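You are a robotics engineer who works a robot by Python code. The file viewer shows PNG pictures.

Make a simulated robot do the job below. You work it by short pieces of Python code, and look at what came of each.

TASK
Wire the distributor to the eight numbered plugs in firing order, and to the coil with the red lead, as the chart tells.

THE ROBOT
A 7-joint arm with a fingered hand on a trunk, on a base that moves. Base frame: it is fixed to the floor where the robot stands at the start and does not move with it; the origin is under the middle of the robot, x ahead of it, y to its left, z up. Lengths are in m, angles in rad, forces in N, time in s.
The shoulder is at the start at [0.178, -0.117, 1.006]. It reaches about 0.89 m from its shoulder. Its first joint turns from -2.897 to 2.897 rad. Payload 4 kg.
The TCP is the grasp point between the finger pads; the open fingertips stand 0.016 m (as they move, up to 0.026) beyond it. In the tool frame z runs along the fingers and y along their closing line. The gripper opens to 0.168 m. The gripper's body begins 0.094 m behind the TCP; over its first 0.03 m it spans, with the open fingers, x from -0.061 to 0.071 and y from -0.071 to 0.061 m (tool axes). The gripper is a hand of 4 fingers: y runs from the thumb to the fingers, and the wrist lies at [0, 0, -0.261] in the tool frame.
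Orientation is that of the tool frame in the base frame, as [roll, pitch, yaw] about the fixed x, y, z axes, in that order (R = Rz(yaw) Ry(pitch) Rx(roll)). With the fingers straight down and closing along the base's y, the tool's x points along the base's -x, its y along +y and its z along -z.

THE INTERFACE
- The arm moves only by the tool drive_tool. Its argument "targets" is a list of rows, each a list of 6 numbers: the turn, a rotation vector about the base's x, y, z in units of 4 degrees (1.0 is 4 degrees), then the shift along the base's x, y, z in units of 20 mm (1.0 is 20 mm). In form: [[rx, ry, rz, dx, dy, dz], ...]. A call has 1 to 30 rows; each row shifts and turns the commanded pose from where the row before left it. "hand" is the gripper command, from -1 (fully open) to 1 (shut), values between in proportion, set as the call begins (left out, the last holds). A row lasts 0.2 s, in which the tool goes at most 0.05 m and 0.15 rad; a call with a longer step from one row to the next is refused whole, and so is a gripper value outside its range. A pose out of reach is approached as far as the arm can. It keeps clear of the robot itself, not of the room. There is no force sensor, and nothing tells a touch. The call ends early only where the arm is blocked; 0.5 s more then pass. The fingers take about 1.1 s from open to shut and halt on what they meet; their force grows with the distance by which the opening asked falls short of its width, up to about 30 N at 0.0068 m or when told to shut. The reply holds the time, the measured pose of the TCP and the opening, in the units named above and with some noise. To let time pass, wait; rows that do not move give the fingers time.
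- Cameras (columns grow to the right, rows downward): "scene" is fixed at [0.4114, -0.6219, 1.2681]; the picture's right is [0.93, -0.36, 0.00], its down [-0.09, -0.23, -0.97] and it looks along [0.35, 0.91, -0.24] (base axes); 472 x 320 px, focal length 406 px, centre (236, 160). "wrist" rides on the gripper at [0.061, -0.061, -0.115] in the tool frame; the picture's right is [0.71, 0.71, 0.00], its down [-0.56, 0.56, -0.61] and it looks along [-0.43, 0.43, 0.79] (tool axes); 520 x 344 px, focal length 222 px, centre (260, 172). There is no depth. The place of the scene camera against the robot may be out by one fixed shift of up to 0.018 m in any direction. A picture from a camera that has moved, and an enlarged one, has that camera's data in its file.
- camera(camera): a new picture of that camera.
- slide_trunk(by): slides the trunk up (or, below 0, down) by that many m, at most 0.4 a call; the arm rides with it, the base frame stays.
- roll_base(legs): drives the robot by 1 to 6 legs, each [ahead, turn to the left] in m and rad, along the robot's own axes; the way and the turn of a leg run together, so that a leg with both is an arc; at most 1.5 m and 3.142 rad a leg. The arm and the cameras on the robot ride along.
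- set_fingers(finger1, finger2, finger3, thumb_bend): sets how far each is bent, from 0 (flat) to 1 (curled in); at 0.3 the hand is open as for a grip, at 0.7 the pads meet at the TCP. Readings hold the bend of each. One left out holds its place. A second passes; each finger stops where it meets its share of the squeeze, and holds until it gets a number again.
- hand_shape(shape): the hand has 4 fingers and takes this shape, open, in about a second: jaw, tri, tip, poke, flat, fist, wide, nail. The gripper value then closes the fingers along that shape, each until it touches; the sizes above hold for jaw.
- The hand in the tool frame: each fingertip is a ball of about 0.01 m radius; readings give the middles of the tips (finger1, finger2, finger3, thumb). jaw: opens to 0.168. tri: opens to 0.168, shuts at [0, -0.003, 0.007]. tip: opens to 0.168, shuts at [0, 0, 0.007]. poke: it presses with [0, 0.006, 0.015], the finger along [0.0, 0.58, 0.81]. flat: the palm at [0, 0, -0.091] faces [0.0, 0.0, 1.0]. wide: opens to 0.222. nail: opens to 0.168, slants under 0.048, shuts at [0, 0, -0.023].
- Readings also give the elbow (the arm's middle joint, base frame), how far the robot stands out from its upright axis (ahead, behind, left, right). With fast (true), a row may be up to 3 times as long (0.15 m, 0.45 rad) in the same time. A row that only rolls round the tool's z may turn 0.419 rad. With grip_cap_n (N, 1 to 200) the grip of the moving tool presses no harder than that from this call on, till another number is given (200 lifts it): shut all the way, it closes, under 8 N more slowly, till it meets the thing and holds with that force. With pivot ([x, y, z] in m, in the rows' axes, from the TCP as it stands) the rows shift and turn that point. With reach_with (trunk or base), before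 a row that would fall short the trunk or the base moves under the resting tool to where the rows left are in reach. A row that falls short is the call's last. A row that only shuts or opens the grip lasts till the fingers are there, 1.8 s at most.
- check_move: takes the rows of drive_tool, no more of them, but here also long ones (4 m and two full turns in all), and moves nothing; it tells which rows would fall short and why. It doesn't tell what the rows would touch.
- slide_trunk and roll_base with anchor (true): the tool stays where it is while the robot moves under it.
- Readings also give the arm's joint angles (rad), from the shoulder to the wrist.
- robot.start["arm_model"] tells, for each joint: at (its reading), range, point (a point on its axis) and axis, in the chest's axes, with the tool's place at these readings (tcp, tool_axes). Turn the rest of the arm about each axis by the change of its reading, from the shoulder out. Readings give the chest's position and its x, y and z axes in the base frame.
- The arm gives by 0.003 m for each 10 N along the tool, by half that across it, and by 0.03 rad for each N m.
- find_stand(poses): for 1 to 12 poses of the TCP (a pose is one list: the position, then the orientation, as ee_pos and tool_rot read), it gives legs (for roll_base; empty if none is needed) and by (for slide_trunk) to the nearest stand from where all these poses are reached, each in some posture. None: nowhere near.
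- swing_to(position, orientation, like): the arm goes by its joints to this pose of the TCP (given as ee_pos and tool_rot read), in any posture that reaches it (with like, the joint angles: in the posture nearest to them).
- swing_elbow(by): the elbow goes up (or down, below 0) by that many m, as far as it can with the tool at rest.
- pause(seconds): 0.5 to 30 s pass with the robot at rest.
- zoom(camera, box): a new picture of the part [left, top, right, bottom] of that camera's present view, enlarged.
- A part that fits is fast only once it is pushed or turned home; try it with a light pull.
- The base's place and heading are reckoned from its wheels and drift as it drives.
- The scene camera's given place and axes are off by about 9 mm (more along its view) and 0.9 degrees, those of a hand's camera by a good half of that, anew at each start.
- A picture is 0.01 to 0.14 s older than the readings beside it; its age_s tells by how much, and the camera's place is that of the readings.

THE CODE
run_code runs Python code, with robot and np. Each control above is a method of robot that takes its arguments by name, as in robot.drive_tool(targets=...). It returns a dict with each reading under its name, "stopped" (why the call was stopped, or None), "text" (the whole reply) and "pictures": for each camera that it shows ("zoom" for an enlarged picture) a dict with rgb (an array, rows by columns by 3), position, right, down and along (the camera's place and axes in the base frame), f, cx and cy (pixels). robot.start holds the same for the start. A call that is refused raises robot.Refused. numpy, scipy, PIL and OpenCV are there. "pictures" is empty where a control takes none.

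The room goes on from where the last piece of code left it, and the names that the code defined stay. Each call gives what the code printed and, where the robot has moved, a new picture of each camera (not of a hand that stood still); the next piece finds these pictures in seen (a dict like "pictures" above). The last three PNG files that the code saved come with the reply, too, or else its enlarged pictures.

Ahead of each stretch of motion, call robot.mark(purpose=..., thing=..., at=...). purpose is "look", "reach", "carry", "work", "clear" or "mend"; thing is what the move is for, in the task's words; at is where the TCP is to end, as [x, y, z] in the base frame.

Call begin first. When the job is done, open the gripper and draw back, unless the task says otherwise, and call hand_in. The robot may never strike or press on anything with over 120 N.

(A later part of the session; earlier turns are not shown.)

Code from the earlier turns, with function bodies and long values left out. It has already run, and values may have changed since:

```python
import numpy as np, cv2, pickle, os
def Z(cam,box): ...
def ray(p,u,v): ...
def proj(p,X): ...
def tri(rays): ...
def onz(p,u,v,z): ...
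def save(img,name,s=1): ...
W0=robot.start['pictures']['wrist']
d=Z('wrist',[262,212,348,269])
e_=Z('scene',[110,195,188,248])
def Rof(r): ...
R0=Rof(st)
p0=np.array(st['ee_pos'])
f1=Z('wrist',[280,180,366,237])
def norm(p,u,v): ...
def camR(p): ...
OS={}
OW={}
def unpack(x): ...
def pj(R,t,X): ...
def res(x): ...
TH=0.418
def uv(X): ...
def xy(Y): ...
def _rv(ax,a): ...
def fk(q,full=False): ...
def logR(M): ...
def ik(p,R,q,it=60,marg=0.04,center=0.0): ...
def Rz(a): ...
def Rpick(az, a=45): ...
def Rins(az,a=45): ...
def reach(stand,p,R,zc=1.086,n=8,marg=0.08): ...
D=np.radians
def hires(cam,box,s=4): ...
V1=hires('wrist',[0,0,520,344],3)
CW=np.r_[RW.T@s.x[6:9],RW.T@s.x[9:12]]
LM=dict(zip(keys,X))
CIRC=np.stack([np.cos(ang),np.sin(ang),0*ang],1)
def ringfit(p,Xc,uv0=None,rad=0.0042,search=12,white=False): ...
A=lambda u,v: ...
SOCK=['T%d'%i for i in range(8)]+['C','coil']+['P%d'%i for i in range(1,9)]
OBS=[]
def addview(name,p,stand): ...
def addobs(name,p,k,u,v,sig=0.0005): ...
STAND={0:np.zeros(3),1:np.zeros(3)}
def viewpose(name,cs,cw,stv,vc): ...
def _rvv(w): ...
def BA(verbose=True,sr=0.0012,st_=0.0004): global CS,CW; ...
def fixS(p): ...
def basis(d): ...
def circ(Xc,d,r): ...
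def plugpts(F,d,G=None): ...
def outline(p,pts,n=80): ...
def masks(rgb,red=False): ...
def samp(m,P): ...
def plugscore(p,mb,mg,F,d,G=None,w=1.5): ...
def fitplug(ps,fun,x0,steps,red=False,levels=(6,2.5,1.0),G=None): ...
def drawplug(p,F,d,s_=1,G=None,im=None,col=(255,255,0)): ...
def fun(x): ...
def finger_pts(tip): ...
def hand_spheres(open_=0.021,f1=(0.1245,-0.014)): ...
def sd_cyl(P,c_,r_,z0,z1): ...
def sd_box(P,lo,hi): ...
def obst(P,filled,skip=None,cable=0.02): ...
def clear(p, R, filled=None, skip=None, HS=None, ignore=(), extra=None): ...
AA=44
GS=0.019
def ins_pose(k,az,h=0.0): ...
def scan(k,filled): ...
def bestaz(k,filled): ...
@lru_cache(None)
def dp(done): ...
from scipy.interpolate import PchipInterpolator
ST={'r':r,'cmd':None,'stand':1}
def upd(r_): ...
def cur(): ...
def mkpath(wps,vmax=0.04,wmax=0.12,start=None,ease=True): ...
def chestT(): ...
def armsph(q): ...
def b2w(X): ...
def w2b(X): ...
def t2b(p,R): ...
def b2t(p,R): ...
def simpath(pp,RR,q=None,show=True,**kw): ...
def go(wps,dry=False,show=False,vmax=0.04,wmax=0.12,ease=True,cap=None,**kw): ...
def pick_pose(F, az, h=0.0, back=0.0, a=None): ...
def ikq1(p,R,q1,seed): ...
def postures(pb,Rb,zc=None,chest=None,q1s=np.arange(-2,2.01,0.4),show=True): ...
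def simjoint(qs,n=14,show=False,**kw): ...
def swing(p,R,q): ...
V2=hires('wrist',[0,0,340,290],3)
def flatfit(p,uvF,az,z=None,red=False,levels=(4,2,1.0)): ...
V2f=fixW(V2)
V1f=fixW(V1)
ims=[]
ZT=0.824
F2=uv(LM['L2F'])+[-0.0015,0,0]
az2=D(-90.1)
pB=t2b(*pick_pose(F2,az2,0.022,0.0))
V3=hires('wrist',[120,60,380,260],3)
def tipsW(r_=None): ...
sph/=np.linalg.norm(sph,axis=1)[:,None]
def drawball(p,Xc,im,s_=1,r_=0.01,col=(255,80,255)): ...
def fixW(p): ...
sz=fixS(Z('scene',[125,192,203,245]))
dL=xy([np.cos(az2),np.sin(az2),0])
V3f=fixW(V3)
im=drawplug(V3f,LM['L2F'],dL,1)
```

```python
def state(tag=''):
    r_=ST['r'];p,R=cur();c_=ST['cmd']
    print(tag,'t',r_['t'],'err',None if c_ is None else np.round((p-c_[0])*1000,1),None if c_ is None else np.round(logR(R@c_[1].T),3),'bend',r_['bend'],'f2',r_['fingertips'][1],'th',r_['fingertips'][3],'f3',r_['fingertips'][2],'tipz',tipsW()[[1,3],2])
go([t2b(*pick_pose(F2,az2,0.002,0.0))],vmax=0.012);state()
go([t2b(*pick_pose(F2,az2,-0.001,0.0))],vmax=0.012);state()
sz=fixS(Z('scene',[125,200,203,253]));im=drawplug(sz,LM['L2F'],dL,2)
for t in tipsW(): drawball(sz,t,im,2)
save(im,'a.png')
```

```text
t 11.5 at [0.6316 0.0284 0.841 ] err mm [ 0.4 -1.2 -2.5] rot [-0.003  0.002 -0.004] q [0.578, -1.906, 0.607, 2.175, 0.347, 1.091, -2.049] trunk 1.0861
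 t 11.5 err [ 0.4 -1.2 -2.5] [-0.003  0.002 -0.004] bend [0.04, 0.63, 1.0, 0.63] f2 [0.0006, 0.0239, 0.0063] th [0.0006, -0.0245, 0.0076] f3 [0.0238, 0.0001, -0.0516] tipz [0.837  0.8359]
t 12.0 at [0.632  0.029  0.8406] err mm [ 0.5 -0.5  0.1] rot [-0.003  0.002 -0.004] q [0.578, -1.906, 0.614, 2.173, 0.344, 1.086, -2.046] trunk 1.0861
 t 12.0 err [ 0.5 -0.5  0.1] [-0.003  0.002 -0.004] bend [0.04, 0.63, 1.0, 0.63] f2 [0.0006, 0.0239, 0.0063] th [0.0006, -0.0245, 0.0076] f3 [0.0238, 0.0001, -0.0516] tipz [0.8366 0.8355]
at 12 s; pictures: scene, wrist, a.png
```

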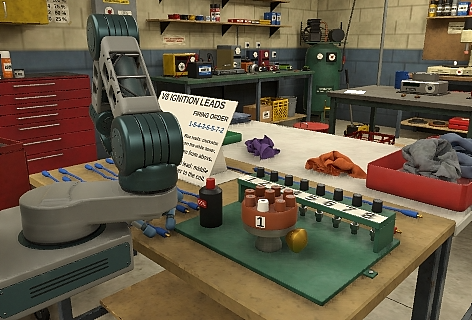

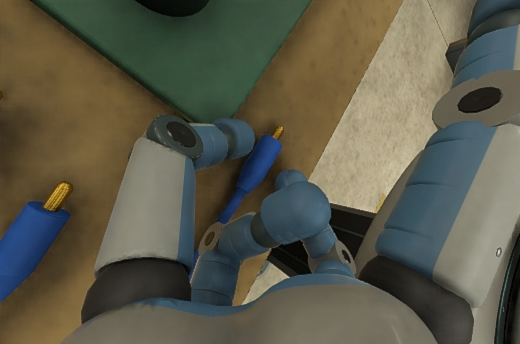

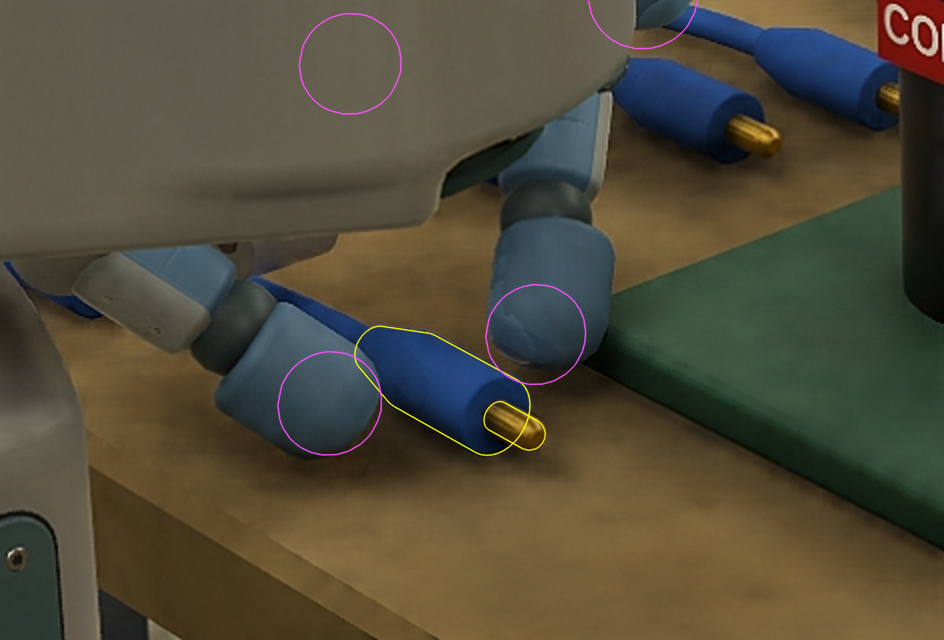

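```python
go([t2b(*pick_pose(F2,az2,-0.004,0.0))],vmax=0.012);state()
sz=fixS(Z('scene',[125,200,203,253]));im=drawplug(sz,LM['L2F'],dL,2)
for t in tipsW(): drawball(sz,t,im,2)
save(im[200:560,150:700],'a.png')
```

```text
t 12.7 at [0.6302 0.0289 0.8382] err mm [-1.1 -1.3  0.7] rot [-0.004 -0.002 -0.005] q [0.578, -1.906, 0.625, 2.171, 0.34, 1.079, -2.039] trunk 1.0861
 t 12.7 err [-1.1 -1.3  0.7] [-0.004 -0.002 -0.005] bend [0.04, 0.63, 1.0, 0.63] f2 [0.0006, 0.0239, 0.0063] th [-0.0004, -0.0233, 0.006] f3 [0.0238, 0.0001, -0.0516] tipz [0.8341 0.8336]
at 13 s; pictures: scene, wrist, a.png
```

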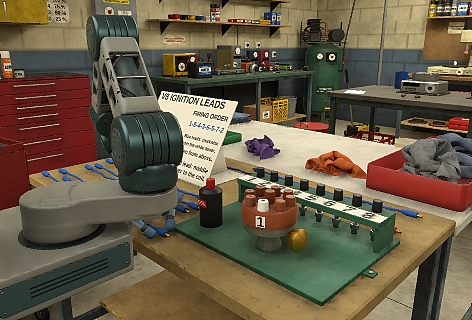

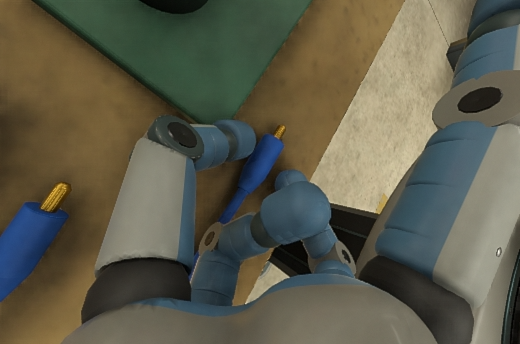

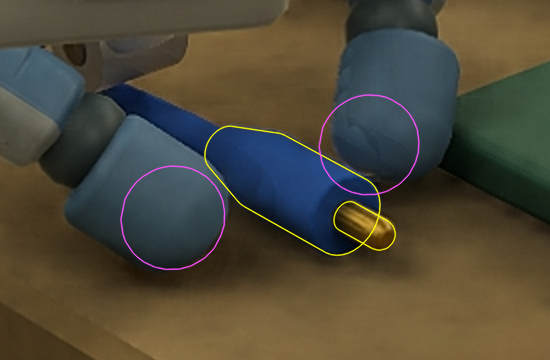

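```python
r=upd(robot.set_fingers(finger2=0.74,thumb_bend=0.74));print(r['text']);state()
sz=fixS(Z('scene',[125,200,203,253]));im=drawplug(sz,LM['L2F'],dL,2)
for t in tipsW(): drawball(sz,t,im,2)
save(im[200:560,150:700],'a.png')
wz=Z('wrist',[200,110,330,196]);save(wz['rgb'],'b.png')
```

```text
t: 13.7
ee_pos: [0.5654, 0.2832, 0.8394]
tool_rot: [3.139, -0.77, -1.155]
finger_gap: 0.113
shape: fingers
bend: [0.04, 0.67, 1.0, 0.69]
fingertips: [[0.1245, -0.0001, -0.0139], [0.0, 0.0148, 0.0075], [0.0238, 0.0001, -0.0516], [0.0002, -0.0153, 0.0092]]
joint angles: [0.576, -1.904, 0.623, 2.169, 0.34, 1.08, -2.042]
elbow: [0.4884, 0.3155, 1.2786]
trunk travel left (down, up): [-0.57, 0.02]
robot x, y, heading: [0.3047, 0.1398, 0.425]
stands out: [0.381, 0.258, 0.269, 0.267]
chest position: [0.3053, 0.1384, 1.0862]
chest axes: [[0.9105, 0.4134, 0.0003], [-0.4134, 0.9105, -0.0002], [-0.0003, 0.0, 1.0]]
 t 13.7 err [ 0.1 -0.3  1.9] [-0.003  0.001 -0.002] bend [0.04, 0.67, 1.0, 0.69] f2 [0.0, 0.0148, 0.0075] th [0.0002, -0.0153, 0.0092] f3 [0.0238, 0.0001, -0.0516] tipz [0.834  0.8329]
at 14 s; pictures: scene, wrist, a.png, b.png
```

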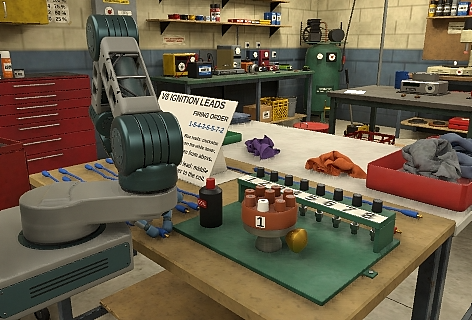

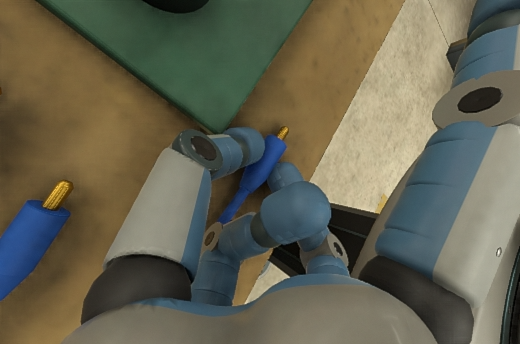

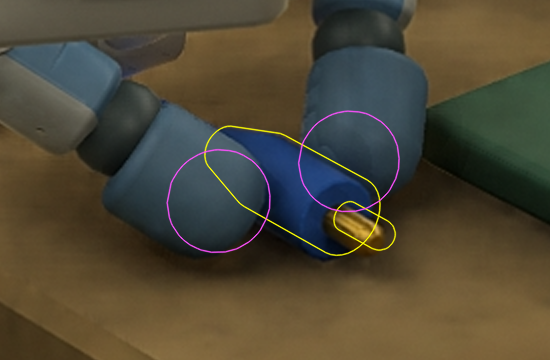

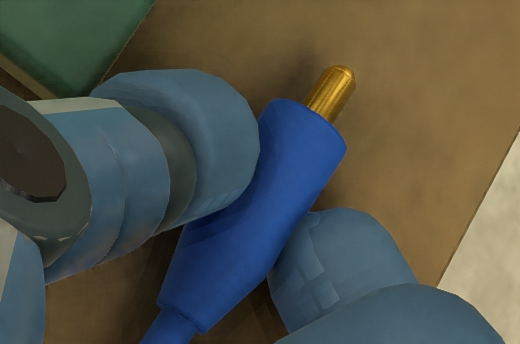

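```python
def handW():
    p,R=cur();return b2w(p),Rz(STAND[ST['stand']][2])@R
def pdir(a,b): return np.array([np.cos(a)*np.cos(b),np.sin(b),np.sin(a)*np.cos(b)])
def inhand(ps,x0=None,red=False,ysig=0.0007,bsig=0.06,levels=(5,2.5,1.0)):
    p,R=handW();ft=np.array(ST['r']['fingertips']);mid=(ft[1]+ft[3])/2
    if x0 is None: x0=np.r_[mid+pdir(D(AA),0)*GS,D(AA),0]
    def fun(x):
        d_=pdir(x[3],x[4]);g_=x[:3]-d_*((x[:3]-mid)@d_)
        return p+R@x[:3],R@d_,None,0.01*((g_[1]-mid[1])/ysig)**2+0.005*(x[4]/bsig)**2
    x,sc_=fitplug(ps,fun,x0,[.002,.001,.002,.08,.05],red=red,levels=levels);d_=pdir(x[3],x[4]);s_=(x[:3]-mid)@d_;g_=x[:3]-d_*s_-mid
    print('F',x[:3],'a %.1f b %.1f'%tuple(np.degrees(x[3:])),'grip %.1f mm behind face'%(s_*1000),'axis off',np.round(g_*1000,1),'score %.2f'%sc_)
    return x,fun(x)[0],fun(x)[1]
wzf=fixW(wz)
xh,Fw,dw=inhand([wzf]);im=drawplug(wzf,Fw,dw);print(uv(Fw),uv(dw))
xh2,Fw,dw=inhand([wzf,sz],ysig=0.01);im=drawplug(wzf,Fw,dw,im=im,col=(0,255,0));print(uv(Fw),uv(dw))
for t in tipsW(): drawball(wzf,t,im,1)
save(im,'a.png')
```

```text
F [ 0.0097 -0.0003  0.0239] a 43.2 b 1.3 grip 17.6 mm behind face axis off [-3.2 -0.5  3.5] score 0.36
[0.6319 0.0057 0.829 ] [-0.0274 -0.9995  0.0164]
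F [ 0.0102 -0.0011  0.0221] a 44.2 b 1.8 grip 16.8 mm behind face axis off [-2.  -1.4  2.1] score 0.35
[0.6327 0.0066 0.8306] [-0.0357 -0.9994 -0.0018]
at 14 s; pictures: a.png
```

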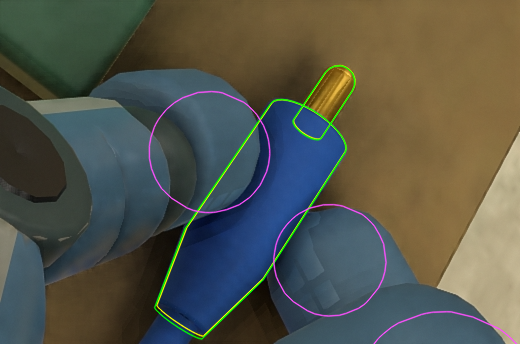

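```python
robot.mark(purpose='carry',thing='first blue lead to the distributor',at=t2b(*ins_pose('T5',33))[0].tolist())
p,R=ST['cmd'];go([(p+[0,0,0.012],R,0.008),(p+[0,0,0.05],R,0.02)]);state()
wz=fixW(Z('wrist',[200,110,330,196]));sz=fixS(Z('scene',[125,180,203,233]))
xh,Fw,dw=inhand([wz],xh);im=drawplug(wz,Fw,dw);save(im,'a.png')
im=drawplug(sz,Fw,dw,2)
for t in tipsW(): drawball(sz,t,im,2)
save(im[100:560,150:750],'b.png')
```

```text
t 15.2 at [0.6312 0.0287 0.8866] err mm [-0.1 -1.1 -0.9] rot [-0.     0.    -0.001] q [0.543, -1.892, 0.445, 2.22, 0.41, 1.206, -2.11] trunk 1.0861
 t 15.2 err [-0.1 -1.1 -0.9] [-0.     0.    -0.001] bend [0.04, 0.67, 1.0, 0.69] f2 [0.0, 0.0148, 0.0075] th [0.0002, -0.0153, 0.0092] f3 [0.0238, 0.0001, -0.0516] tipz [0.8812 0.8801]
F [ 0.0122 -0.0001  0.0241] a 38.9 b 1.1 grip 19.3 mm behind face axis off [-2.9 -0.3  3.6] score 0.37
at 15 s; pictures: scene, wrist, a.png, b.png
```

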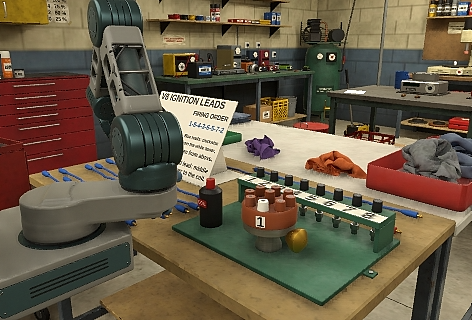

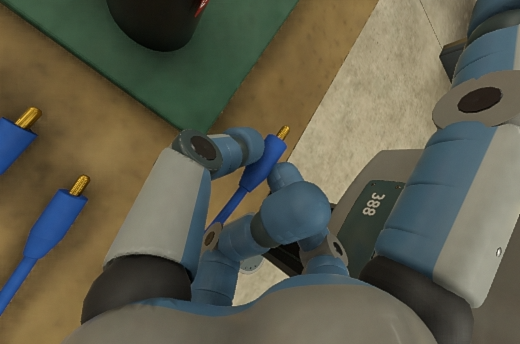

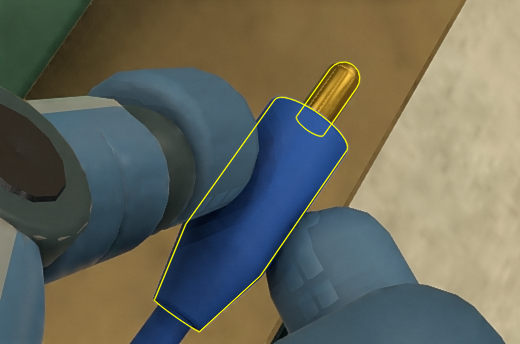

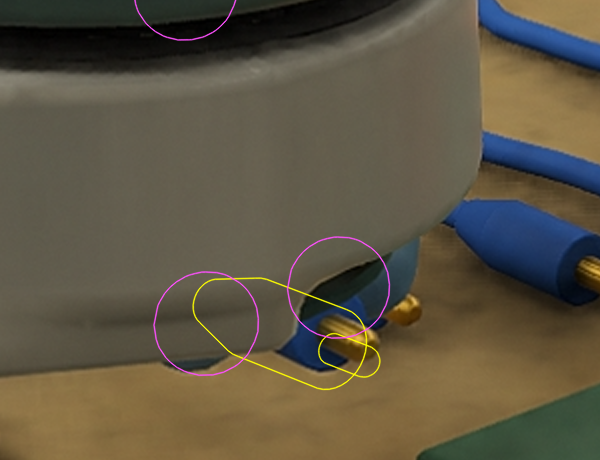

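```python
def Rins_h(az,xh):
    # tool orientation that puts the held pin straight down
    R=Rins(D(az),np.degrees(xh[3]));d_=R@pdir(xh[3],xh[4]);w=np.cross(d_,[0,0,-1.]);return _rvv(w/max(np.linalg.norm(w),1e-9)*np.arcsin(np.linalg.norm(w)))@R
def ins_h(k,az,xh,h,off=(0,0)):
    # h: barrel face above the socket top
    R=Rins_h(az,xh);return uv(LM[k])+[off[0],off[1],h]-R@xh[:3],R
def jointR(qa,qb,t):
    return chestT()[1]@fk(qa+(qb-qa)*t)[1]
xg=np.array([0.013,-0.001,0.022,D(41),0])
pT=t2b(*ins_h('T5',48,xg,0.05));ps=postures(*pT,q1s=np.arange(0.4,2.5,0.3))
qa=np.array(ST['r']['joint angles']);qb=max(ps,key=lambda t:t[0])[1]
simjoint([qb],show=True)
print(np.degrees(np.linalg.norm(logR(pT[1]@cur()[1].T))))
```

```text
[ 0.7   0.65  0.28  2.02 -1.39  0.89 -2.62] margin 0.07
[ 1.    0.19  0.22  2.08 -1.29  0.79 -2.59] margin 0.17
[ 1.3  -0.28  0.25  2.02 -1.22  0.69 -2.5 ] margin 0.25
[ 1.6  -0.72  0.35  1.86 -1.18  0.63 -2.39] margin 0.29
[ 1.9  -1.11  0.51  1.6  -1.19  0.62 -2.25] margin 0.28
[ 2.2  -1.44  0.73  1.21 -1.29  0.67 -2.05] margin 0.18
0.0 [0.631  0.0296 0.8874] pin [-0. -1.  0.] (0.0382, 'board', 'th')
0.08 [0.6357 0.0305 0.8752] pin [-0.09 -0.99 -0.1 ] (0.0235, 'board', 'th')
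0.15 [0.644  0.0323 0.8663] pin [-0.18 -0.96 -0.21] (0.0109, 'board', 'th')
0.23 [0.6563 0.0336 0.8612] pin [-0.27 -0.91 -0.32] (0.0033, 'board', 'th')
0.31 [0.6728 0.0327 0.8603] pin [-0.35 -0.83 -0.43] (0.0014, 'board', 'th')
0.38 [0.6931 0.0281 0.8638] pin [-0.42 -0.73 -0.54] (0.0043, 'board', 'th')
0.46 [0.7161 0.0182 0.8717] pin [-0.45 -0.62 -0.64] (-0.0064, 'coilb', 'f3')
0.54 [0.7403 0.0018 0.8841] pin [-0.46 -0.49 -0.74] (-0.0174, 'coil', 'f3')
0.62 [ 0.7636 -0.022   0.9008] pin [-0.44 -0.36 -0.82] (-0.0188, 'coilb', 'f2')
0.69 [ 0.784  -0.0531  0.9216] pin [-0.39 -0.24 -0.89] (-0.0152, 'cap', 'f1')
0.77 [ 0.7992 -0.091   0.9459] pin [-0.31 -0.14 -0.94] (-0.0398, 'cap', 'f1')
0.85 [ 0.807  -0.1344  0.9734] pin [-0.21 -0.05 -0.98] (-0.0396, 'cap', 'f1')
0.92 [ 0.8058 -0.1816  1.0034] pin [-0.09  0.01 -1.  ] (-0.0184, 'cap', 'f1')
1.0 [ 0.7946 -0.2301  1.0354] pin [ 0.04  0.04 -1.  ] (0.0247, 'cap', 'f1')
joint path worst (-0.0398, 'cap', 'f1', np.float64(0.77))
99.98581147079959
at 15 s; pictures: none, as the robot has not moved
```

```python
def slerp(Ra,Rb,t): return _rvv(logR(Rb@Ra.T)*t)@Ra
def arc(pts,Rend,Rmid=None):
    # pts: (table-frame position, share of the turn done)
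    Ra=(ST['cmd'] or cur())[1];out=[]
    for pt in pts:
        pb=t2b(np.array(pt[0],float),np.eye(3))[0];t=pt[1]
        R=slerp(Ra,Rend,t) if Rmid is None else (slerp(Ra,Rmid,2*t) if t<0.5 else slerp(Rmid,Rend,2*t-1))
        out.append((pb,R)+tuple(pt[2:]))
    return out
pH=ins_h('T5',48,xg,0.05)[0]
W1=arc([((0.655,0.01,0.99),0.15),((0.72,-0.08,1.09),0.55),(pH+[0,0.01,0.06],0.97),(pH,1.0,0.025)],pT[1])
go(W1,dry=True,show=True)
```

```text
0 [ 0.54 -1.89  0.44  2.22  0.41  1.2  -2.11] 0.0 (0.0381, 'board', 'th')
4 [ 0.57 -1.86 -0.16  2.31  0.86  1.37 -2.51] 0.0 (0.0645, 'coil', 'th')
8 [ 0.76 -1.56 -0.54  2.21  0.84  1.36 -2.83] 0.0 (0.1144, 'coil', 'th')
12 [ 1.32 -0.86 -0.23  2.   -0.85  1.04 -2.27] 0.0001 (0.0878, 'T0', 'f1')
16 [ 1.49 -0.6   0.22  1.76 -1.33  0.74 -2.16] 0.0 (0.0531, 'T7', 'f1')
19 [ 1.54 -0.63  0.32  1.9  -1.19  0.64 -2.41] 0.0 (0.0247, 'cap', 'f1')
n 19 ikerr 0.0003 worst (0.0247, 'cap', 'f1', 19) q [ 1.54 -0.63  0.32  1.9  -1.19  0.64 -2.41]
every row is in reach
fingertips at the last pose, as now bent (base frame): [[0.791, 0.024, 0.95], [0.807, 0.122, 1.031], [0.802, 0.06, 1.052], [0.836, 0.114, 1.03]]
at 15 s; pictures: scene, wrist
```

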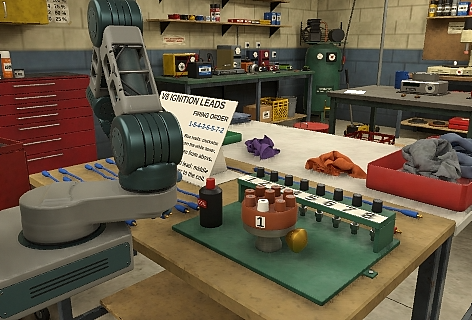

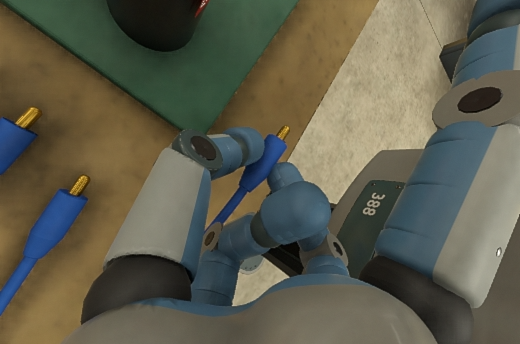

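```python
go(W1);state()
V4=hires('wrist',[60,0,460,230],3);save(V4['rgb'],'a.png')
S4=fixS(hires('scene',[200,130,330,215],6));save(S4['rgb'],'b.png')
```

```text
t 19.7 at [ 0.7949 -0.229   1.0363] err mm [-0.2  1.1  0.9] rot [-0.001  0.001  0.001] q [1.546, -0.651, 0.326, 1.892, -1.185, 0.637, -2.403] trunk 1.0857
 t 19.7 err [-0.2  1.1  0.9] [-0.001  0.001  0.001] bend [0.04, 0.72, 1.0, 0.7] f2 [0.0003, 0.0056, 0.0042] th [0.0003, -0.0098, 0.007] f3 [0.0238, 0.0001, -0.0516] tipz [1.0333 1.0315]
at 20 s; pictures: scene, wrist, a.png, b.png
```

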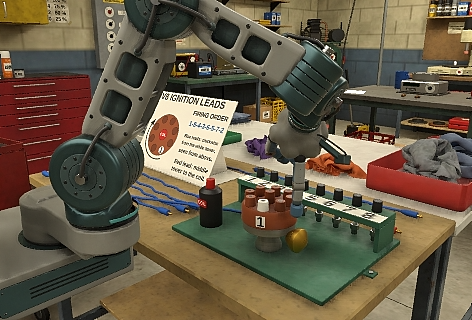

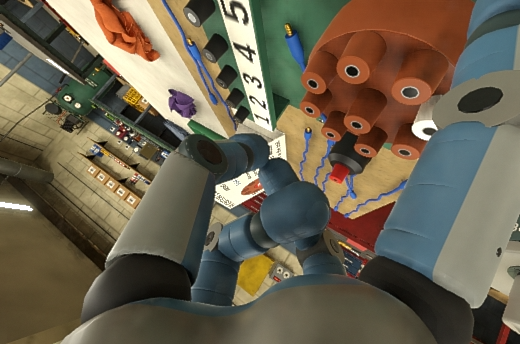

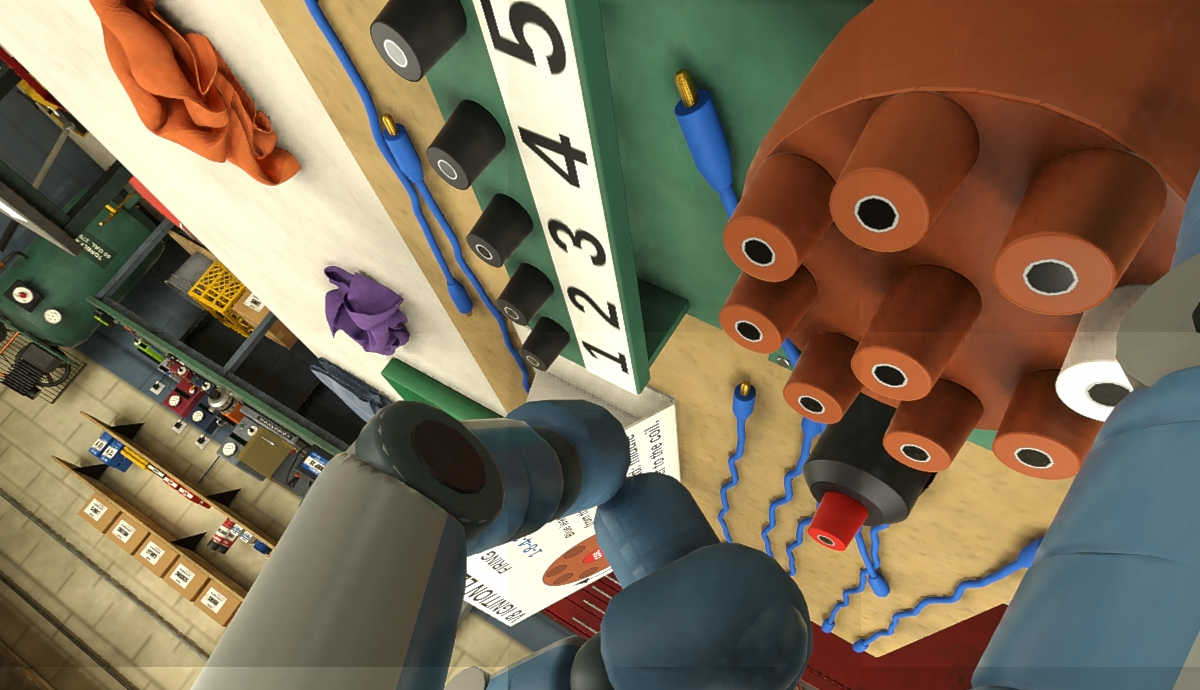

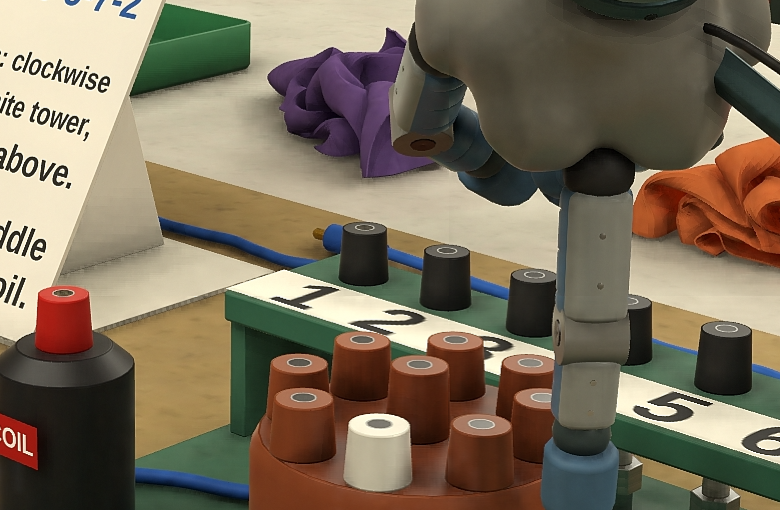

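```python
def ringobs(name,p,keys,search=10,minsc=0.45,sig=0.0008,draw=True):
    pf=fixW(p);im=p['rgb'].copy();got={}
    for k in keys:
        dz=(LM[k]-pf['position'])@pf['along']
        if dz<0.05: continue
        c0=proj(pf,LM[k]);H_,W_=im.shape[:2]
        if not(12<c0[0]<W_-12 and 12<c0[1]<H_-12): continue
        sr=search*0.001*pf['f']/dz
        c_,sc_,kk=ringfit(pf,LM[k],search=min(sr,40),white=(k=='T0'),rad=0.0042 if k!='T0' else 0.0045)
        ok=sc_>minsc and (0.9<kk<1.1 or k=='T0')
        if ok:
            got[k]=(c_,sc_,kk)
            if name: addobs(name,p,k,*c_,sig*(2 if k=='T0' else 1))
        if draw:
            E=proj(pf,LM[k]+CIRC*0.0042*kk)-c0+c_;cv2.polylines(im,[((E-0.5)*16).astype(np.int32)],True,(0,255,0) if ok else (255,0,0),1,cv2.LINE_AA,4)
    return got,im
got,im=ringobs(None,V4,SOCK,search=7)
for k,v in got.items(): print(k,v[0],round(v[1],2),round(v[2],2),v[0]-proj(fixW(V4),LM[k]))
save(im[:560,350:1200],'a.png')
```

```text
T0 [1106.3005  393.4578] 0.87 0.99 [  2.7481 -11.8903]
T1 [1033.5673  458.158 ] 0.98 1.05 [ 4.6657 -7.8778]
T2 [915.2728 453.2734] 0.97 1.05 [ 3.1508 -6.616 ]
T3 [811.304  404.7594] 0.96 1.05 [ 1.9565 -6.6629]
T4 [748.7261 331.4285] 0.97 1.05 [ 1.7041 -7.4262]
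T5 [758.4095 252.2375] 0.98 1.05 [ 2.0651 -9.71  ]
T6 [876.256  214.4283] 0.99 1.04 [  3.7933 -12.3466]
T7 [1049.8077  277.8949] 0.97 1.05 [  6.449 -13.073]
C [889.4025 375.7411] 0.99 1.05 [ 3.3545 -8.6037]
coil [825.9355 540.3202] 0.64 1.07 [ 1.4151 -3.7326]
P2 [511.5135 313.2355] 0.56 1.04 [-0.468  -4.2081]
P3 [484.0307 252.0483] 0.81 1.05 [-0.7353 -4.8777]
P4 [447.3378 169.6974] 0.86 1.03 [-1.0027 -6.1594]
P5 [395.6135  53.6604] 0.89 1.01 [-1.4482 -7.9905]
at 20 s; pictures: a.png
```

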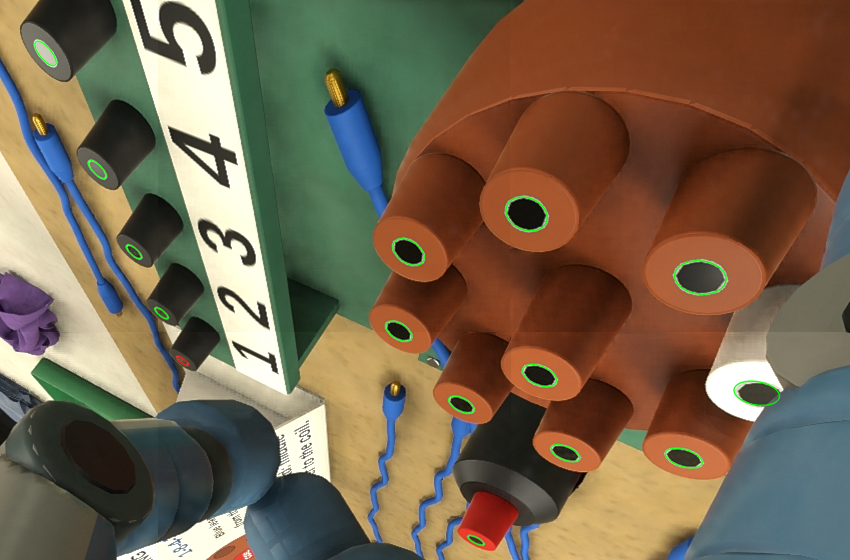

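```python
addview('V4',V4,1)
for k,v in got.items():
    if k!='T0': addobs('V4',V4,k,*v[0],0.0007)
OBS[:]=[o for o in OBS if not(o[1]=='T0' and o[0] in('S','V0'))]
OBS.append(('S','T0',OS['T0'],0.0003));OBS.append(('V0','T0',OW['T0'],0.0006))
addview('V3',V3,1);V3f=fixW(V3);F,dd,sc_=flatfit(V3f,proj(V3f,LM['L2F']),-np.pi/2+TH,z=0.832)
addobs('V3',V3,'L2F',*proj(V3f,F),0.0015);addobs('V3',V3,'L2R',*proj(V3f,F-dd*0.042),0.0015)
CW_old=CW.copy();BA()
for k in LM:
    if k[0]=='L' and k[-1] in 'FR': print(k,uv(LM[k]))
```

```text
cost 19.30921673688008 CS [-0.0339  0.0079 -0.0002  0.002  -0.0009  0.0033] 
CW [ 0.0029 -0.0048 -0.0013 -0.0034 -0.0019 -0.0037] sd [0.0012 0.0016 0.0018 0.0006 0.0008 0.0009] {0: array([0.0019, 0.0037, 0.0056]), 1: array([0., 0., 0.])}
S 30 0.29 1.1 None
V0 23 0.27 0.9 [ 0.0006 -0.0001  0.      0.      0.      0.0002]
V1 23 0.53 1.8 [-0.0006 -0.0005  0.0002  0.     -0.0001 -0.0001]
V2 8 0.68 2.3 [ 0.0007  0.0001 -0.     -0.0001  0.0003 -0.0001]
V4 13 0.15 0.3 [-0.0004  0.0004 -0.0001 -0.0001  0.0001 -0.0001]
V3 2 0.51 0.9 [-0.0004 -0.0002  0.0001  0.0002 -0.0003 -0.    ]
C [0.7784 0.1175 0.9654] [ 0.7591 -0.2086  0.9654] [0.0006 0.0004 0.0006]
T4 [0.8096 0.1511 0.9595] [ 0.8013 -0.1906  0.9595] [0.0006 0.0004 0.0006]
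coil [0.6948 0.2767 0.9515] [ 0.7473 -0.0292  0.9515] [0.0006 0.0005 0.0006]
P1 [0.8745 0.3749 0.9316] [ 0.9514 -0.0124  0.9316] [0.0009 0.0007 0.0006]
P8 [1.0194 0.0575 0.9316] [ 0.9549 -0.3613  0.9316] [0.0011 0.0009 0.0006]
bc [0.5997 0.2976 0.8314] [0.6689 0.0285 0.8314] [0.0008 0.0009 0.0009]
L2tip [0.5813 0.2518 0.8302] [ 0.6334 -0.0059  0.8302] [0.0008 0.0007 0.0008]
L3F [0.7134 0.1065 0.8294]
L3R [0.7096 0.1479 0.8295]
L4F [0.7567 0.0856 0.8282]
L4R [0.7564 0.1275 0.8281]
L5F [0.7927 0.0754 0.8299]
L5R [0.7923 0.1173 0.8297]
L2F [0.6334 0.005  0.8298]
L2R [0.6335 0.0471 0.8296]
L1F [0.6113 0.1144 0.8297]
L1R [0.6107 0.1563 0.8296]
at 20 s; pictures: none, as the robot has not moved
```

```python
ZT=0.8217
def toolcam(p):
    # picture with the hand camera's corrected place in the tool frame
    R=CAMT[0];q=dict(p);q['position']=CAMT[1]+R@CW[3:];q['right'],q['down'],q['along']=(R@_rvv(CW[:3])).T;return q
p,R=cur();wnow=Z('wrist',[200,110,330,196]);CAMT=(R.T@camR(wnow),R.T@(wnow['position']-p));print(CAMT)
print(R0.T@camR(W0),R0.T@(W0['position']-p0))
def inhandT(p,ft=None,x0=None,red=False,ysig=0.0005,bsig=0.06,levels=(5,2.5,1.0),quiet=False):
    pt=toolcam(p);ft=np.array(ST['r']['fingertips'] if ft is None else ft);mid=(ft[1]+ft[3])/2;cl=(ft[1]-ft[3])/np.linalg.norm(ft[1]-ft[3])
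    if x0 is None: x0=np.r_[mid+pdir(D(AA),0)*GS,D(AA),0]
    def fun(x):
        d_=pdir(x[3],x[4]);g_=x[:3]-d_*((x[:3]-mid)@d_)
        return x[:3],d_,None,0.01*((g_-mid)@cl/ysig)**2+0.005*(x[4]/bsig)**2
    x,sc_=fitplug([pt],fun,x0,[.002,.001,.002,.08,.05],red=red,levels=levels);d_=pdir(x[3],x[4]);s_=(x[:3]-mid)@d_;g_=x[:3]-d_*s_-mid
    if not quiet: print('F',x[:3],'a %.1f b %.1f'%tuple(np.degrees(x[3:])),'grip %.1f mm behind face'%(s_*1000),'axis out by %.1f mm'%(1000*g_@[-d_[2],0,d_[0]]),'sep %.1f'%(1000*np.linalg.norm(ft[1]-ft[3])),'score %.2f'%sc_)
    im=drawplug(pt,x[:3],d_)
    for t in ft[[1,3]]: drawball(pt,t,im)
    return x,im
ftg=[[0,0,0],[0.0,0.0148,0.0075],[0,0,0],[0.0002,-0.0153,0.0092]]
x1,im1=inhandT(wzf,ftg);x2,im2=inhandT(wz,ftg)
pt=toolcam(wnow);im3=pt['rgb'].copy()
for t in np.array(ST['r']['fingertips'])[1:]: drawball(pt,t,im3)
save(np.hstack([im2,im3]),'a.png')
V4f=fixW(V4);F,dd,sc_=flatfit(V4f,(692,102),-np.pi/2+TH,z=ZT+0.018);print(uv(F),uv(dd),sc_)
for u in [(880,590),(868,560),(828,628),(860,646),(790,350),(810,430)]: print(u,uv(onz(V4f,*u,0.828)))
S5=fixS(hires('scene',[100,160,260,235],5));save(S5['rgb'],'b.png')
```

```text
(array([[ 0.7075, -0.557 , -0.435 ],
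       [ 0.7067,  0.5585,  0.4343],
       [ 0.001 , -0.6146,  0.7888]]), array([ 0.061 , -0.0611, -0.1167]))
[[ 0.7084 -0.5564 -0.4343]
 [ 0.7058  0.5583  0.436 ]
 [-0.0001 -0.6154  0.7882]] [ 0.0607 -0.0613 -0.1163]
F [ 0.0114 -0.0001  0.023 ] a 42.9 b 1.3 grip 18.3 mm behind face axis out by 3.1 mm sep 30.1 score 0.35
F [ 0.0122 -0.0003  0.023 ] a 38.5 b 0.8 grip 18.6 mm behind face axis out by 3.9 mm sep 30.1 score 0.36
[ 0.891  -0.1419  0.8397] [ 0.4084 -0.9128  0.    ] 0.5007335866950262
(880, 590) [0.6586 0.3966 0.828 ]
(868, 560) [0.6914 0.3258 0.828 ]
(828, 628) [0.6597 0.6938 0.828 ]
(860, 646) [0.6077 0.6929 0.828 ]
(790, 350) [0.8243 0.0271 0.828 ]
(810, 430) [0.7935 0.1187 0.828 ]
at 20 s; pictures: a.png, b.png
```

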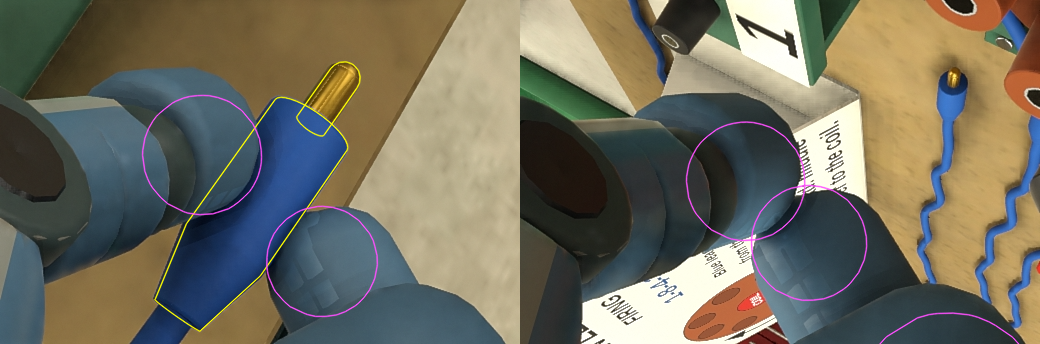

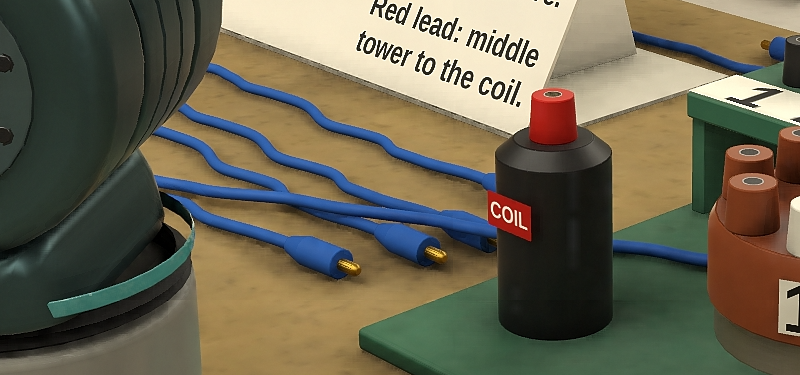

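```python
def Rq(q): return chestT()[1]@fk(q)[1]
def jarc(pts,qb,Rend):
    # like arc, but the orientation follows a joint interpolation
    qa=np.array(ST['r']['joint angles']);Ra=(ST['cmd'] or cur())[1];ea=logR(Ra@Rq(qa).T);eb=logR(Rend@Rq(qb).T)
    P=np.array([(ST['cmd'] or cur())[0]]+[t2b(np.array(p[0],float),np.eye(3))[0] for p in pts]);tt=np.r_[0,[p[1] for p in pts]]
    s_=np.r_[0,np.cumsum(np.linalg.norm(np.diff(P,axis=0),axis=1)+0.3*np.abs(np.diff(tt)))];ip=PchipInterpolator(s_,P);it=PchipInterpolator(s_,tt);out=[]
    for u in np.linspace(0,s_[-1],13)[1:]:
        t=float(it(u));out.append((ip(u),_rvv(ea*(1-t)+eb*t)@Rq(qa+(qb-qa)*t)))
    return out
Ffar=np.array([0.66,0.39,0.83]);azf=D(110)
pG=t2b(*pick_pose(Ffar,azf));print('grip');postures(*pG,q1s=np.arange(0.4,2.3,0.3))
pHt=pick_pose(Ffar,azf,0.065,0.05);pH=t2b(*pHt);print('hover');ps=postures(*pH,q1s=np.arange(0.4,2.3,0.3));qb=max(ps,key=lambda t:t[0])[1]
W2=jarc([((0.775,-0.215,1.10),0.08),((0.72,0.03,1.10),0.55),(pHt[0]+[0.02,-0.06,0.07],0.92),(pHt[0],1.0)],qb,pH[1])
go(W2,dry=True,show=True)
```

```text
grip
[ 0.4  -1.2   0.66  2.15 -0.67 -0.06  0.55] margin 0.42
[ 0.7  -1.53  0.76  1.91 -0.66  0.04  0.66] margin 0.65
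[ 1.   -1.81  0.88  1.65 -0.68  0.16  0.74] margin 0.54
[ 1.3  -2.07  1.01  1.36 -0.72  0.3   0.82] margin 0.29
[ 1.6  -2.3   1.18  1.01 -0.81  0.46  0.91] margin 0.06
hover
[ 0.4  -1.03  0.39  2.29 -0.74  0.15  0.52] margin 0.28
[ 0.7  -1.39  0.51  2.06 -0.73  0.19  0.63] margin 0.50
[ 1.   -1.69  0.64  1.81 -0.75  0.28  0.72] margin 0.67
[ 1.3  -1.95  0.79  1.53 -0.8   0.39  0.79] margin 0.40
[ 1.6  -2.19  0.96  1.21 -0.89  0.52  0.89] margin 0.17
0 [ 1.55 -0.65  0.33  1.89 -1.18  0.64 -2.41] 0.0 (0.0247, 'cap', 'f1')
4 [ 1.71 -0.87  0.32  1.65 -1.46  0.75 -1.64] 0.0019 (0.0659, 'T0', 'f1')
5 [ 1.71 -0.91  0.29  1.69 -1.46  0.75 -1.52] 0.0023 (0.0809, 'T1', 'f1')
6 [ 1.7  -0.94  0.27  1.72 -1.46  0.76 -1.39] 0.0011 (0.0953, 'T1', 'f1')
8 [ 1.66 -1.    0.19  1.82 -1.43  0.76 -1.13] 0.0 (0.1163, 'T2', 'th')
12 [ 1.5  -1.15  0.05  1.97 -1.32  0.72 -0.58] 0.0 (0.1189, 'coil', 'th')
16 [ 1.27 -1.29  0.03  2.05 -1.13  0.64 -0.04] 0.0 (0.1412, 'coil', 'th')
20 [ 0.97 -1.39  0.23  2.08 -0.87  0.44  0.38] 0.0 (0.1546, 'table', 'th')
24 [ 0.73 -1.42  0.52  2.04 -0.73  0.2   0.64] 0.0 (0.0643, 'table', 'th')
n 24 ikerr 0.0023 worst (0.0247, 'cap', 'f1', 0) q [ 0.73 -1.42  0.52  2.04 -0.73  0.2   0.64]
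would fall short: row 4 (row 4: joint 5 at its end (1 is at the shoulder); short by 0.003 m and 0.035 rad; another posture of the arm reaches the last pose; with reach_with the robot looks for a place from which the rows are in reach)
fingertips at the last pose, as now bent (base frame): [[0.441, 0.628, 1.001], [0.499, 0.576, 0.902], [0.51, 0.557, 0.959], [0.486, 0.567, 0.899]]
at 20 s; pictures: scene, wrist
```

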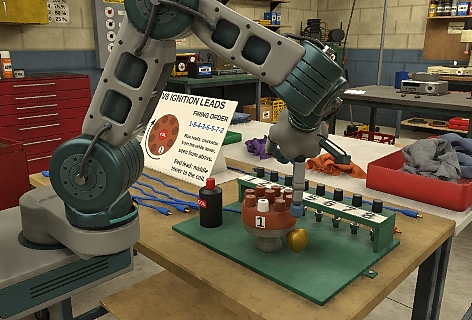

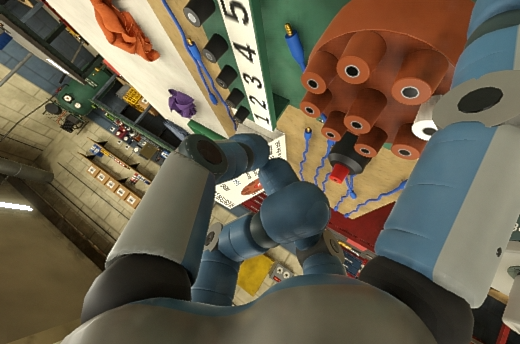

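```python
def toC(pb,Rb):
    c_,Rc=chestT();return Rc.T@(pb-c_),Rc.T@Rb
def posik(pc,qr,Wt=np.array([1,1,1,1,.35,.5,.1])):
    q=qr.copy()
    for _ in range(25):
        pp,RR,pts,axs=fk(q,True);J=np.cross(axs,pp-pts).T*Wt;e=pc-pp+J@((q-qr)/Wt)
        qn=qr+Wt*(J.T@np.linalg.solve(J@J.T+1e-6*np.eye(3),e))
        if np.abs(qn-q).max()<1e-4: break
        q=q+0.8*(qn-q)
    return q
def bestq(pb,Rb,near=None,wn=0.08,show=False):
    ps=postures(pb,Rb,q1s=np.arange(-2.0,2.41,0.2),show=show);near=np.array(ST['r']['joint angles']) if near is None else near
    return max(ps,key=lambda t:min(t[0],0.45)-wn*np.linalg.norm(t[1]-near))[1] if ps else None
def transit(pre,via,post,qb=None,n=8):
    # pre, post: lists of (p,R[,v]) in the table frame; via: table-frame points between them
    pre=[t2b(w[0],w[1])+tuple(w[2:]) for w in pre];post=[t2b(w[0],w[1])+tuple(w[2:]) for w in post]
    qa=np.array(ST['r']['joint angles']);A=(ST['cmd'] or cur())
    for w in pre:
        for t in (0.5,1): qa,_=ik(*toC(A[0]+(w[0]-A[0])*t,slerp(A[1],w[1],t)),qa)
        A=w
    if qb is None: qb=bestq(*post[-1][:2],near=qa)
    for w in post[::-1]: qb,e=ik(*toC(w[0],w[1]),qb)
    B=post[0];P=np.array([A[0]]+[t2b(np.array(v,float),np.eye(3))[0] for v in via]+[B[0]]);s_=np.r_[0,np.cumsum(np.linalg.norm(np.diff(P,axis=0),axis=1)+1e-6)];ip=PchipInterpolator(s_/s_[-1],P);mid=[]
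    for t in np.linspace(0,1,n+1)[1:-1]:
        pb=ip(t);q=posik(toC(pb,np.eye(3))[0],qa+(qb-qa)*t);mid.append((pb,Rq(q)))
    return pre+mid+post
def curT(): return b2t(*(ST['cmd'] or cur()))
p,R=curT()
W2=transit([(p+[-0.005,-0.005,0.05],R)],[(0.74,-0.02,1.11),(0.69,0.2,1.04)],[pHt])
go(W2,dry=True,show=True)
```

```text
0 [ 1.55 -0.65  0.33  1.89 -1.18  0.64 -2.41] 0.0 (0.0247, 'cap', 'f1')
4 [ 1.49 -0.67  0.08  1.95 -1.33  0.7  -1.87] 0.0 (0.056, 'T1', 'f1')
8 [ 1.34 -0.82 -0.17  2.19 -1.27  0.66 -1.26] 0.0 (0.1283, 'coil', 'th')
12 [ 1.1  -0.96 -0.22  2.33 -1.16  0.59 -0.71] 0.0 (0.125, 'coil', 'th')
16 [ 0.81 -1.03 -0.11  2.39 -1.    0.46 -0.25] 0.0 (0.1654, 'coil', 'palm')
20 [ 0.55 -1.01  0.1   2.38 -0.86  0.3   0.16] 0.0 (0.1353, 'table', 'th')
24 [ 0.34 -0.94  0.37  2.33 -0.74  0.14  0.49] 0.0 (0.0643, 'table', 'f2')
n 24 ikerr 0.0 worst (0.0247, 'cap', 'f1', 0) q [ 0.34 -0.94  0.37  2.33 -0.74  0.14  0.49]
every row is in reach
fingertips at the last pose, as now bent (base frame): [[0.441, 0.628, 1.001], [0.499, 0.576, 0.901], [0.51, 0.557, 0.958], [0.486, 0.567, 0.899]]
at 20 s; pictures: scene, wrist
```

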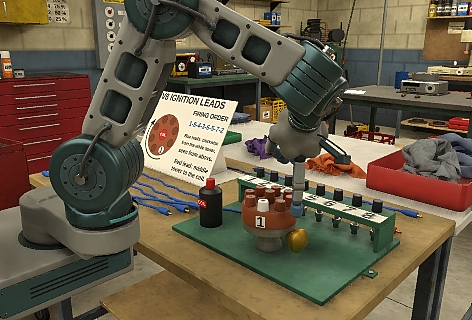

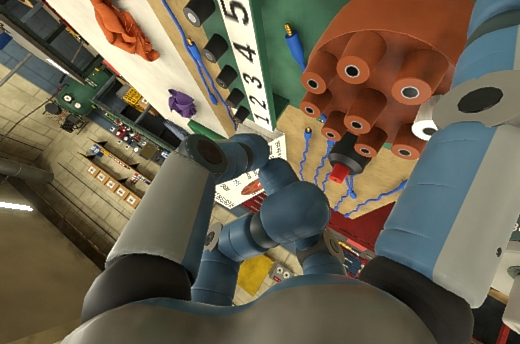

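```python
robot.mark(purpose='mend',thing='dropped blue lead, far plug',at=pG[0].tolist())
upd(robot.set_fingers(finger2=0.635,thumb_bend=0.635))
go(W2,cap=8,wmax=0.135);state()
V5=hires('wrist',[100,0,440,230],3);save(V5['rgb'],'a.png')
```

```text
t 25.7 at [0.686  0.3184 0.9025] err mm [ 0.6 -0.7 -1.7] rot [ 0.004 -0.     0.005] q [0.372, -0.988, 0.384, 2.311, -0.744, 0.141, 0.499] trunk 1.086
 t 25.7 err [ 0.6 -0.7 -1.7] [ 0.004 -0.     0.005] bend [0.04, 0.63, 1.0, 0.63] f2 [-0.0008, 0.0236, 0.0068] th [-0.0007, -0.0243, 0.0057] f3 [0.0238, 0.0001, -0.0516] tipz [0.8971 0.8978]
at 26 s; pictures: scene, wrist, a.png
```

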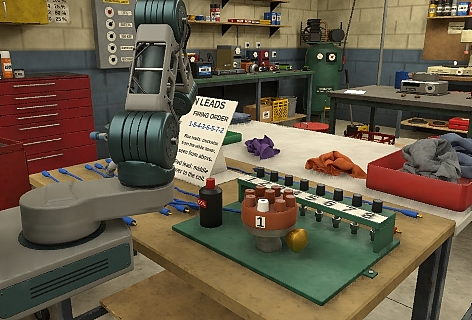

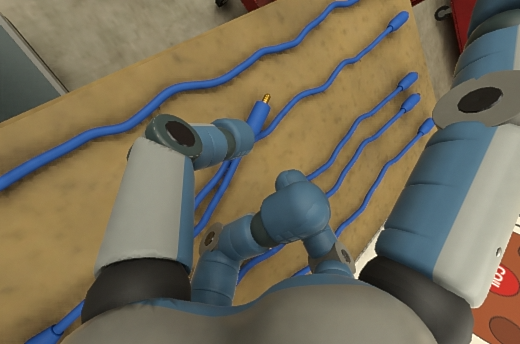

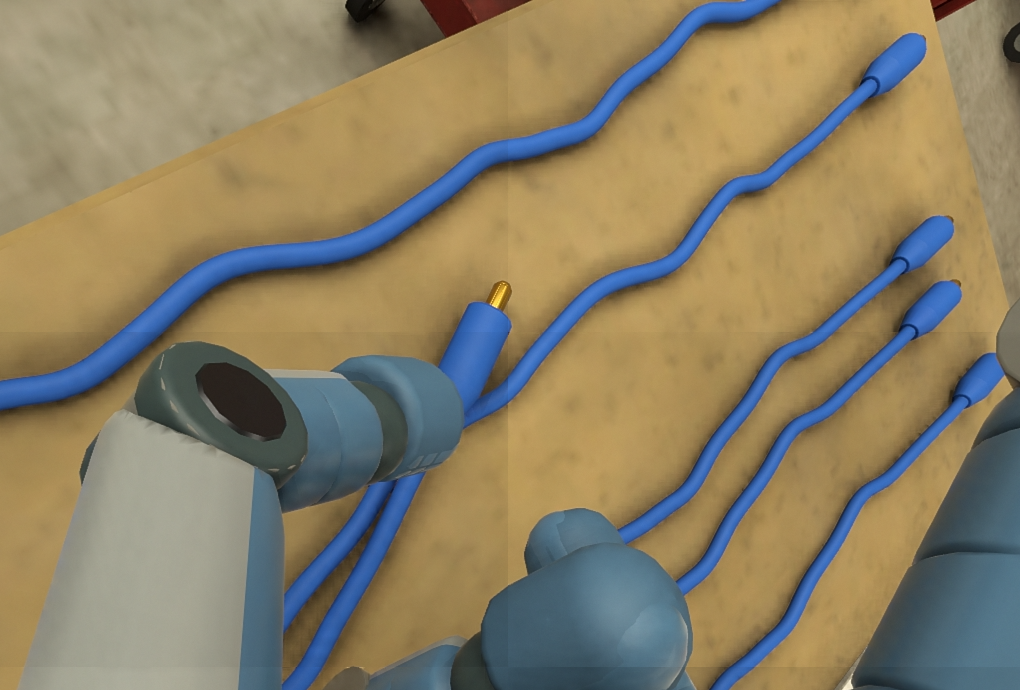

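```python
def topview(p,u0,u1,v0,v1,z=None,res=0.0004):
    # up = away from the robot, left = left
    z=ZT+0.005 if z is None else z;uu=np.arange(u1,u0,-res);vv=np.arange(v1,v0,-res);G=np.stack(np.meshgrid(uu,vv,indexing='ij'),-1)
    Xw=xy(np.dstack([G,np.full(G.shape[:2],z)]));P=proj(p,Xw).astype(np.float32)-0.5;P[((Xw-p['position'])@p['along'])<0.02]=-9
    im=cv2.remap(p['rgb'],P[...,0],P[...,1],cv2.INTER_LINEAR)
    st_=0.05 if res<0.0008 else 0.1
    for u in np.arange(np.ceil(u0/st_)*st_,u1,st_):
        y=int((u1-u)/res);cv2.line(im,(0,y),(8,y),(255,255,255));cv2.putText(im,'%.2f'%u,(10,y+4),0,0.4,(255,255,255))
    for v in np.arange(np.ceil(v0/st_)*st_,v1,st_):
        x_=int((v1-v)/res);cv2.line(im,(x_,0),(x_,8),(255,255,255));cv2.putText(im,'%.2f'%v,(x_-14,20),0,0.4,(255,255,255))
    return im,(lambda X:(int(round((v1-X[1])/res)),int(round((u1-X[0])/res))))
def freefit(p,F0,az,red=False,zsig=0.003,psig=0.1,z0=None,levels=(5,2.5,1.0)):
    z0=z0 or ZT+0.008
    def fun(x):
        return x[:3],np.array([np.cos(x[3])*np.cos(x[4]),np.sin(x[3])*np.cos(x[4]),np.sin(x[4])]),None,0.005*((x[2]-z0)/zsig)**2+0.005*(x[4]/psig)**2
    o,dd=p['position'],F0-p['position'];dd=dd/np.linalg.norm(dd);B=np.stack([*basis(dd),dd],1)
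    f2_=lambda y:fun(np.r_[F0+B@y[:3],y[3:]])
    y,sc_=fitplug([p],f2_,[0,0,0,az,0],[.002,.002,.003,.06,.06],red=red,levels=levels);o=f2_(y);F,d_=uv(o[0]),uv(o[1])
    print('F',F,'az %.1f pitch %.1f score %.2f'%(np.degrees(np.arctan2(d_[1],d_[0])),np.degrees(np.arcsin(d_[2])),sc_));return F,np.arctan2(d_[1],d_[0]),o
V5f=fixW(V5);zz=fixW(Z('wrist',[210,80,297,137]))
F,dd,sc_=flatfit(zz,proj(zz,onz(V5f,490,315,0.83)),azf+TH);print(uv(F),np.degrees(np.arctan2(dd[1],dd[0])-TH),sc_)
Fp,azp,o=freefit(zz,F,azf+TH)
im,tp=topview(V5f,0.58,0.80,0.22,0.48)
for sg in (-1,1): cv2.circle(im,tp(Fp-0.02*np.array([np.cos(azp),np.sin(azp),0])+sg*0.024*np.array([-np.sin(azp),np.cos(azp),0])),25,(255,0,255))
save(im,'a.png');save(drawplug(zz,o[0],o[1]),'b.png')
```

```text
[0.6554 0.3875 0.8297] 118.83771553412659 0.2807847088907163
F [0.6551 0.3846 0.8339] az 117.6 pitch -2.0 score 0.35
at 26 s; pictures: a.png, b.png
```

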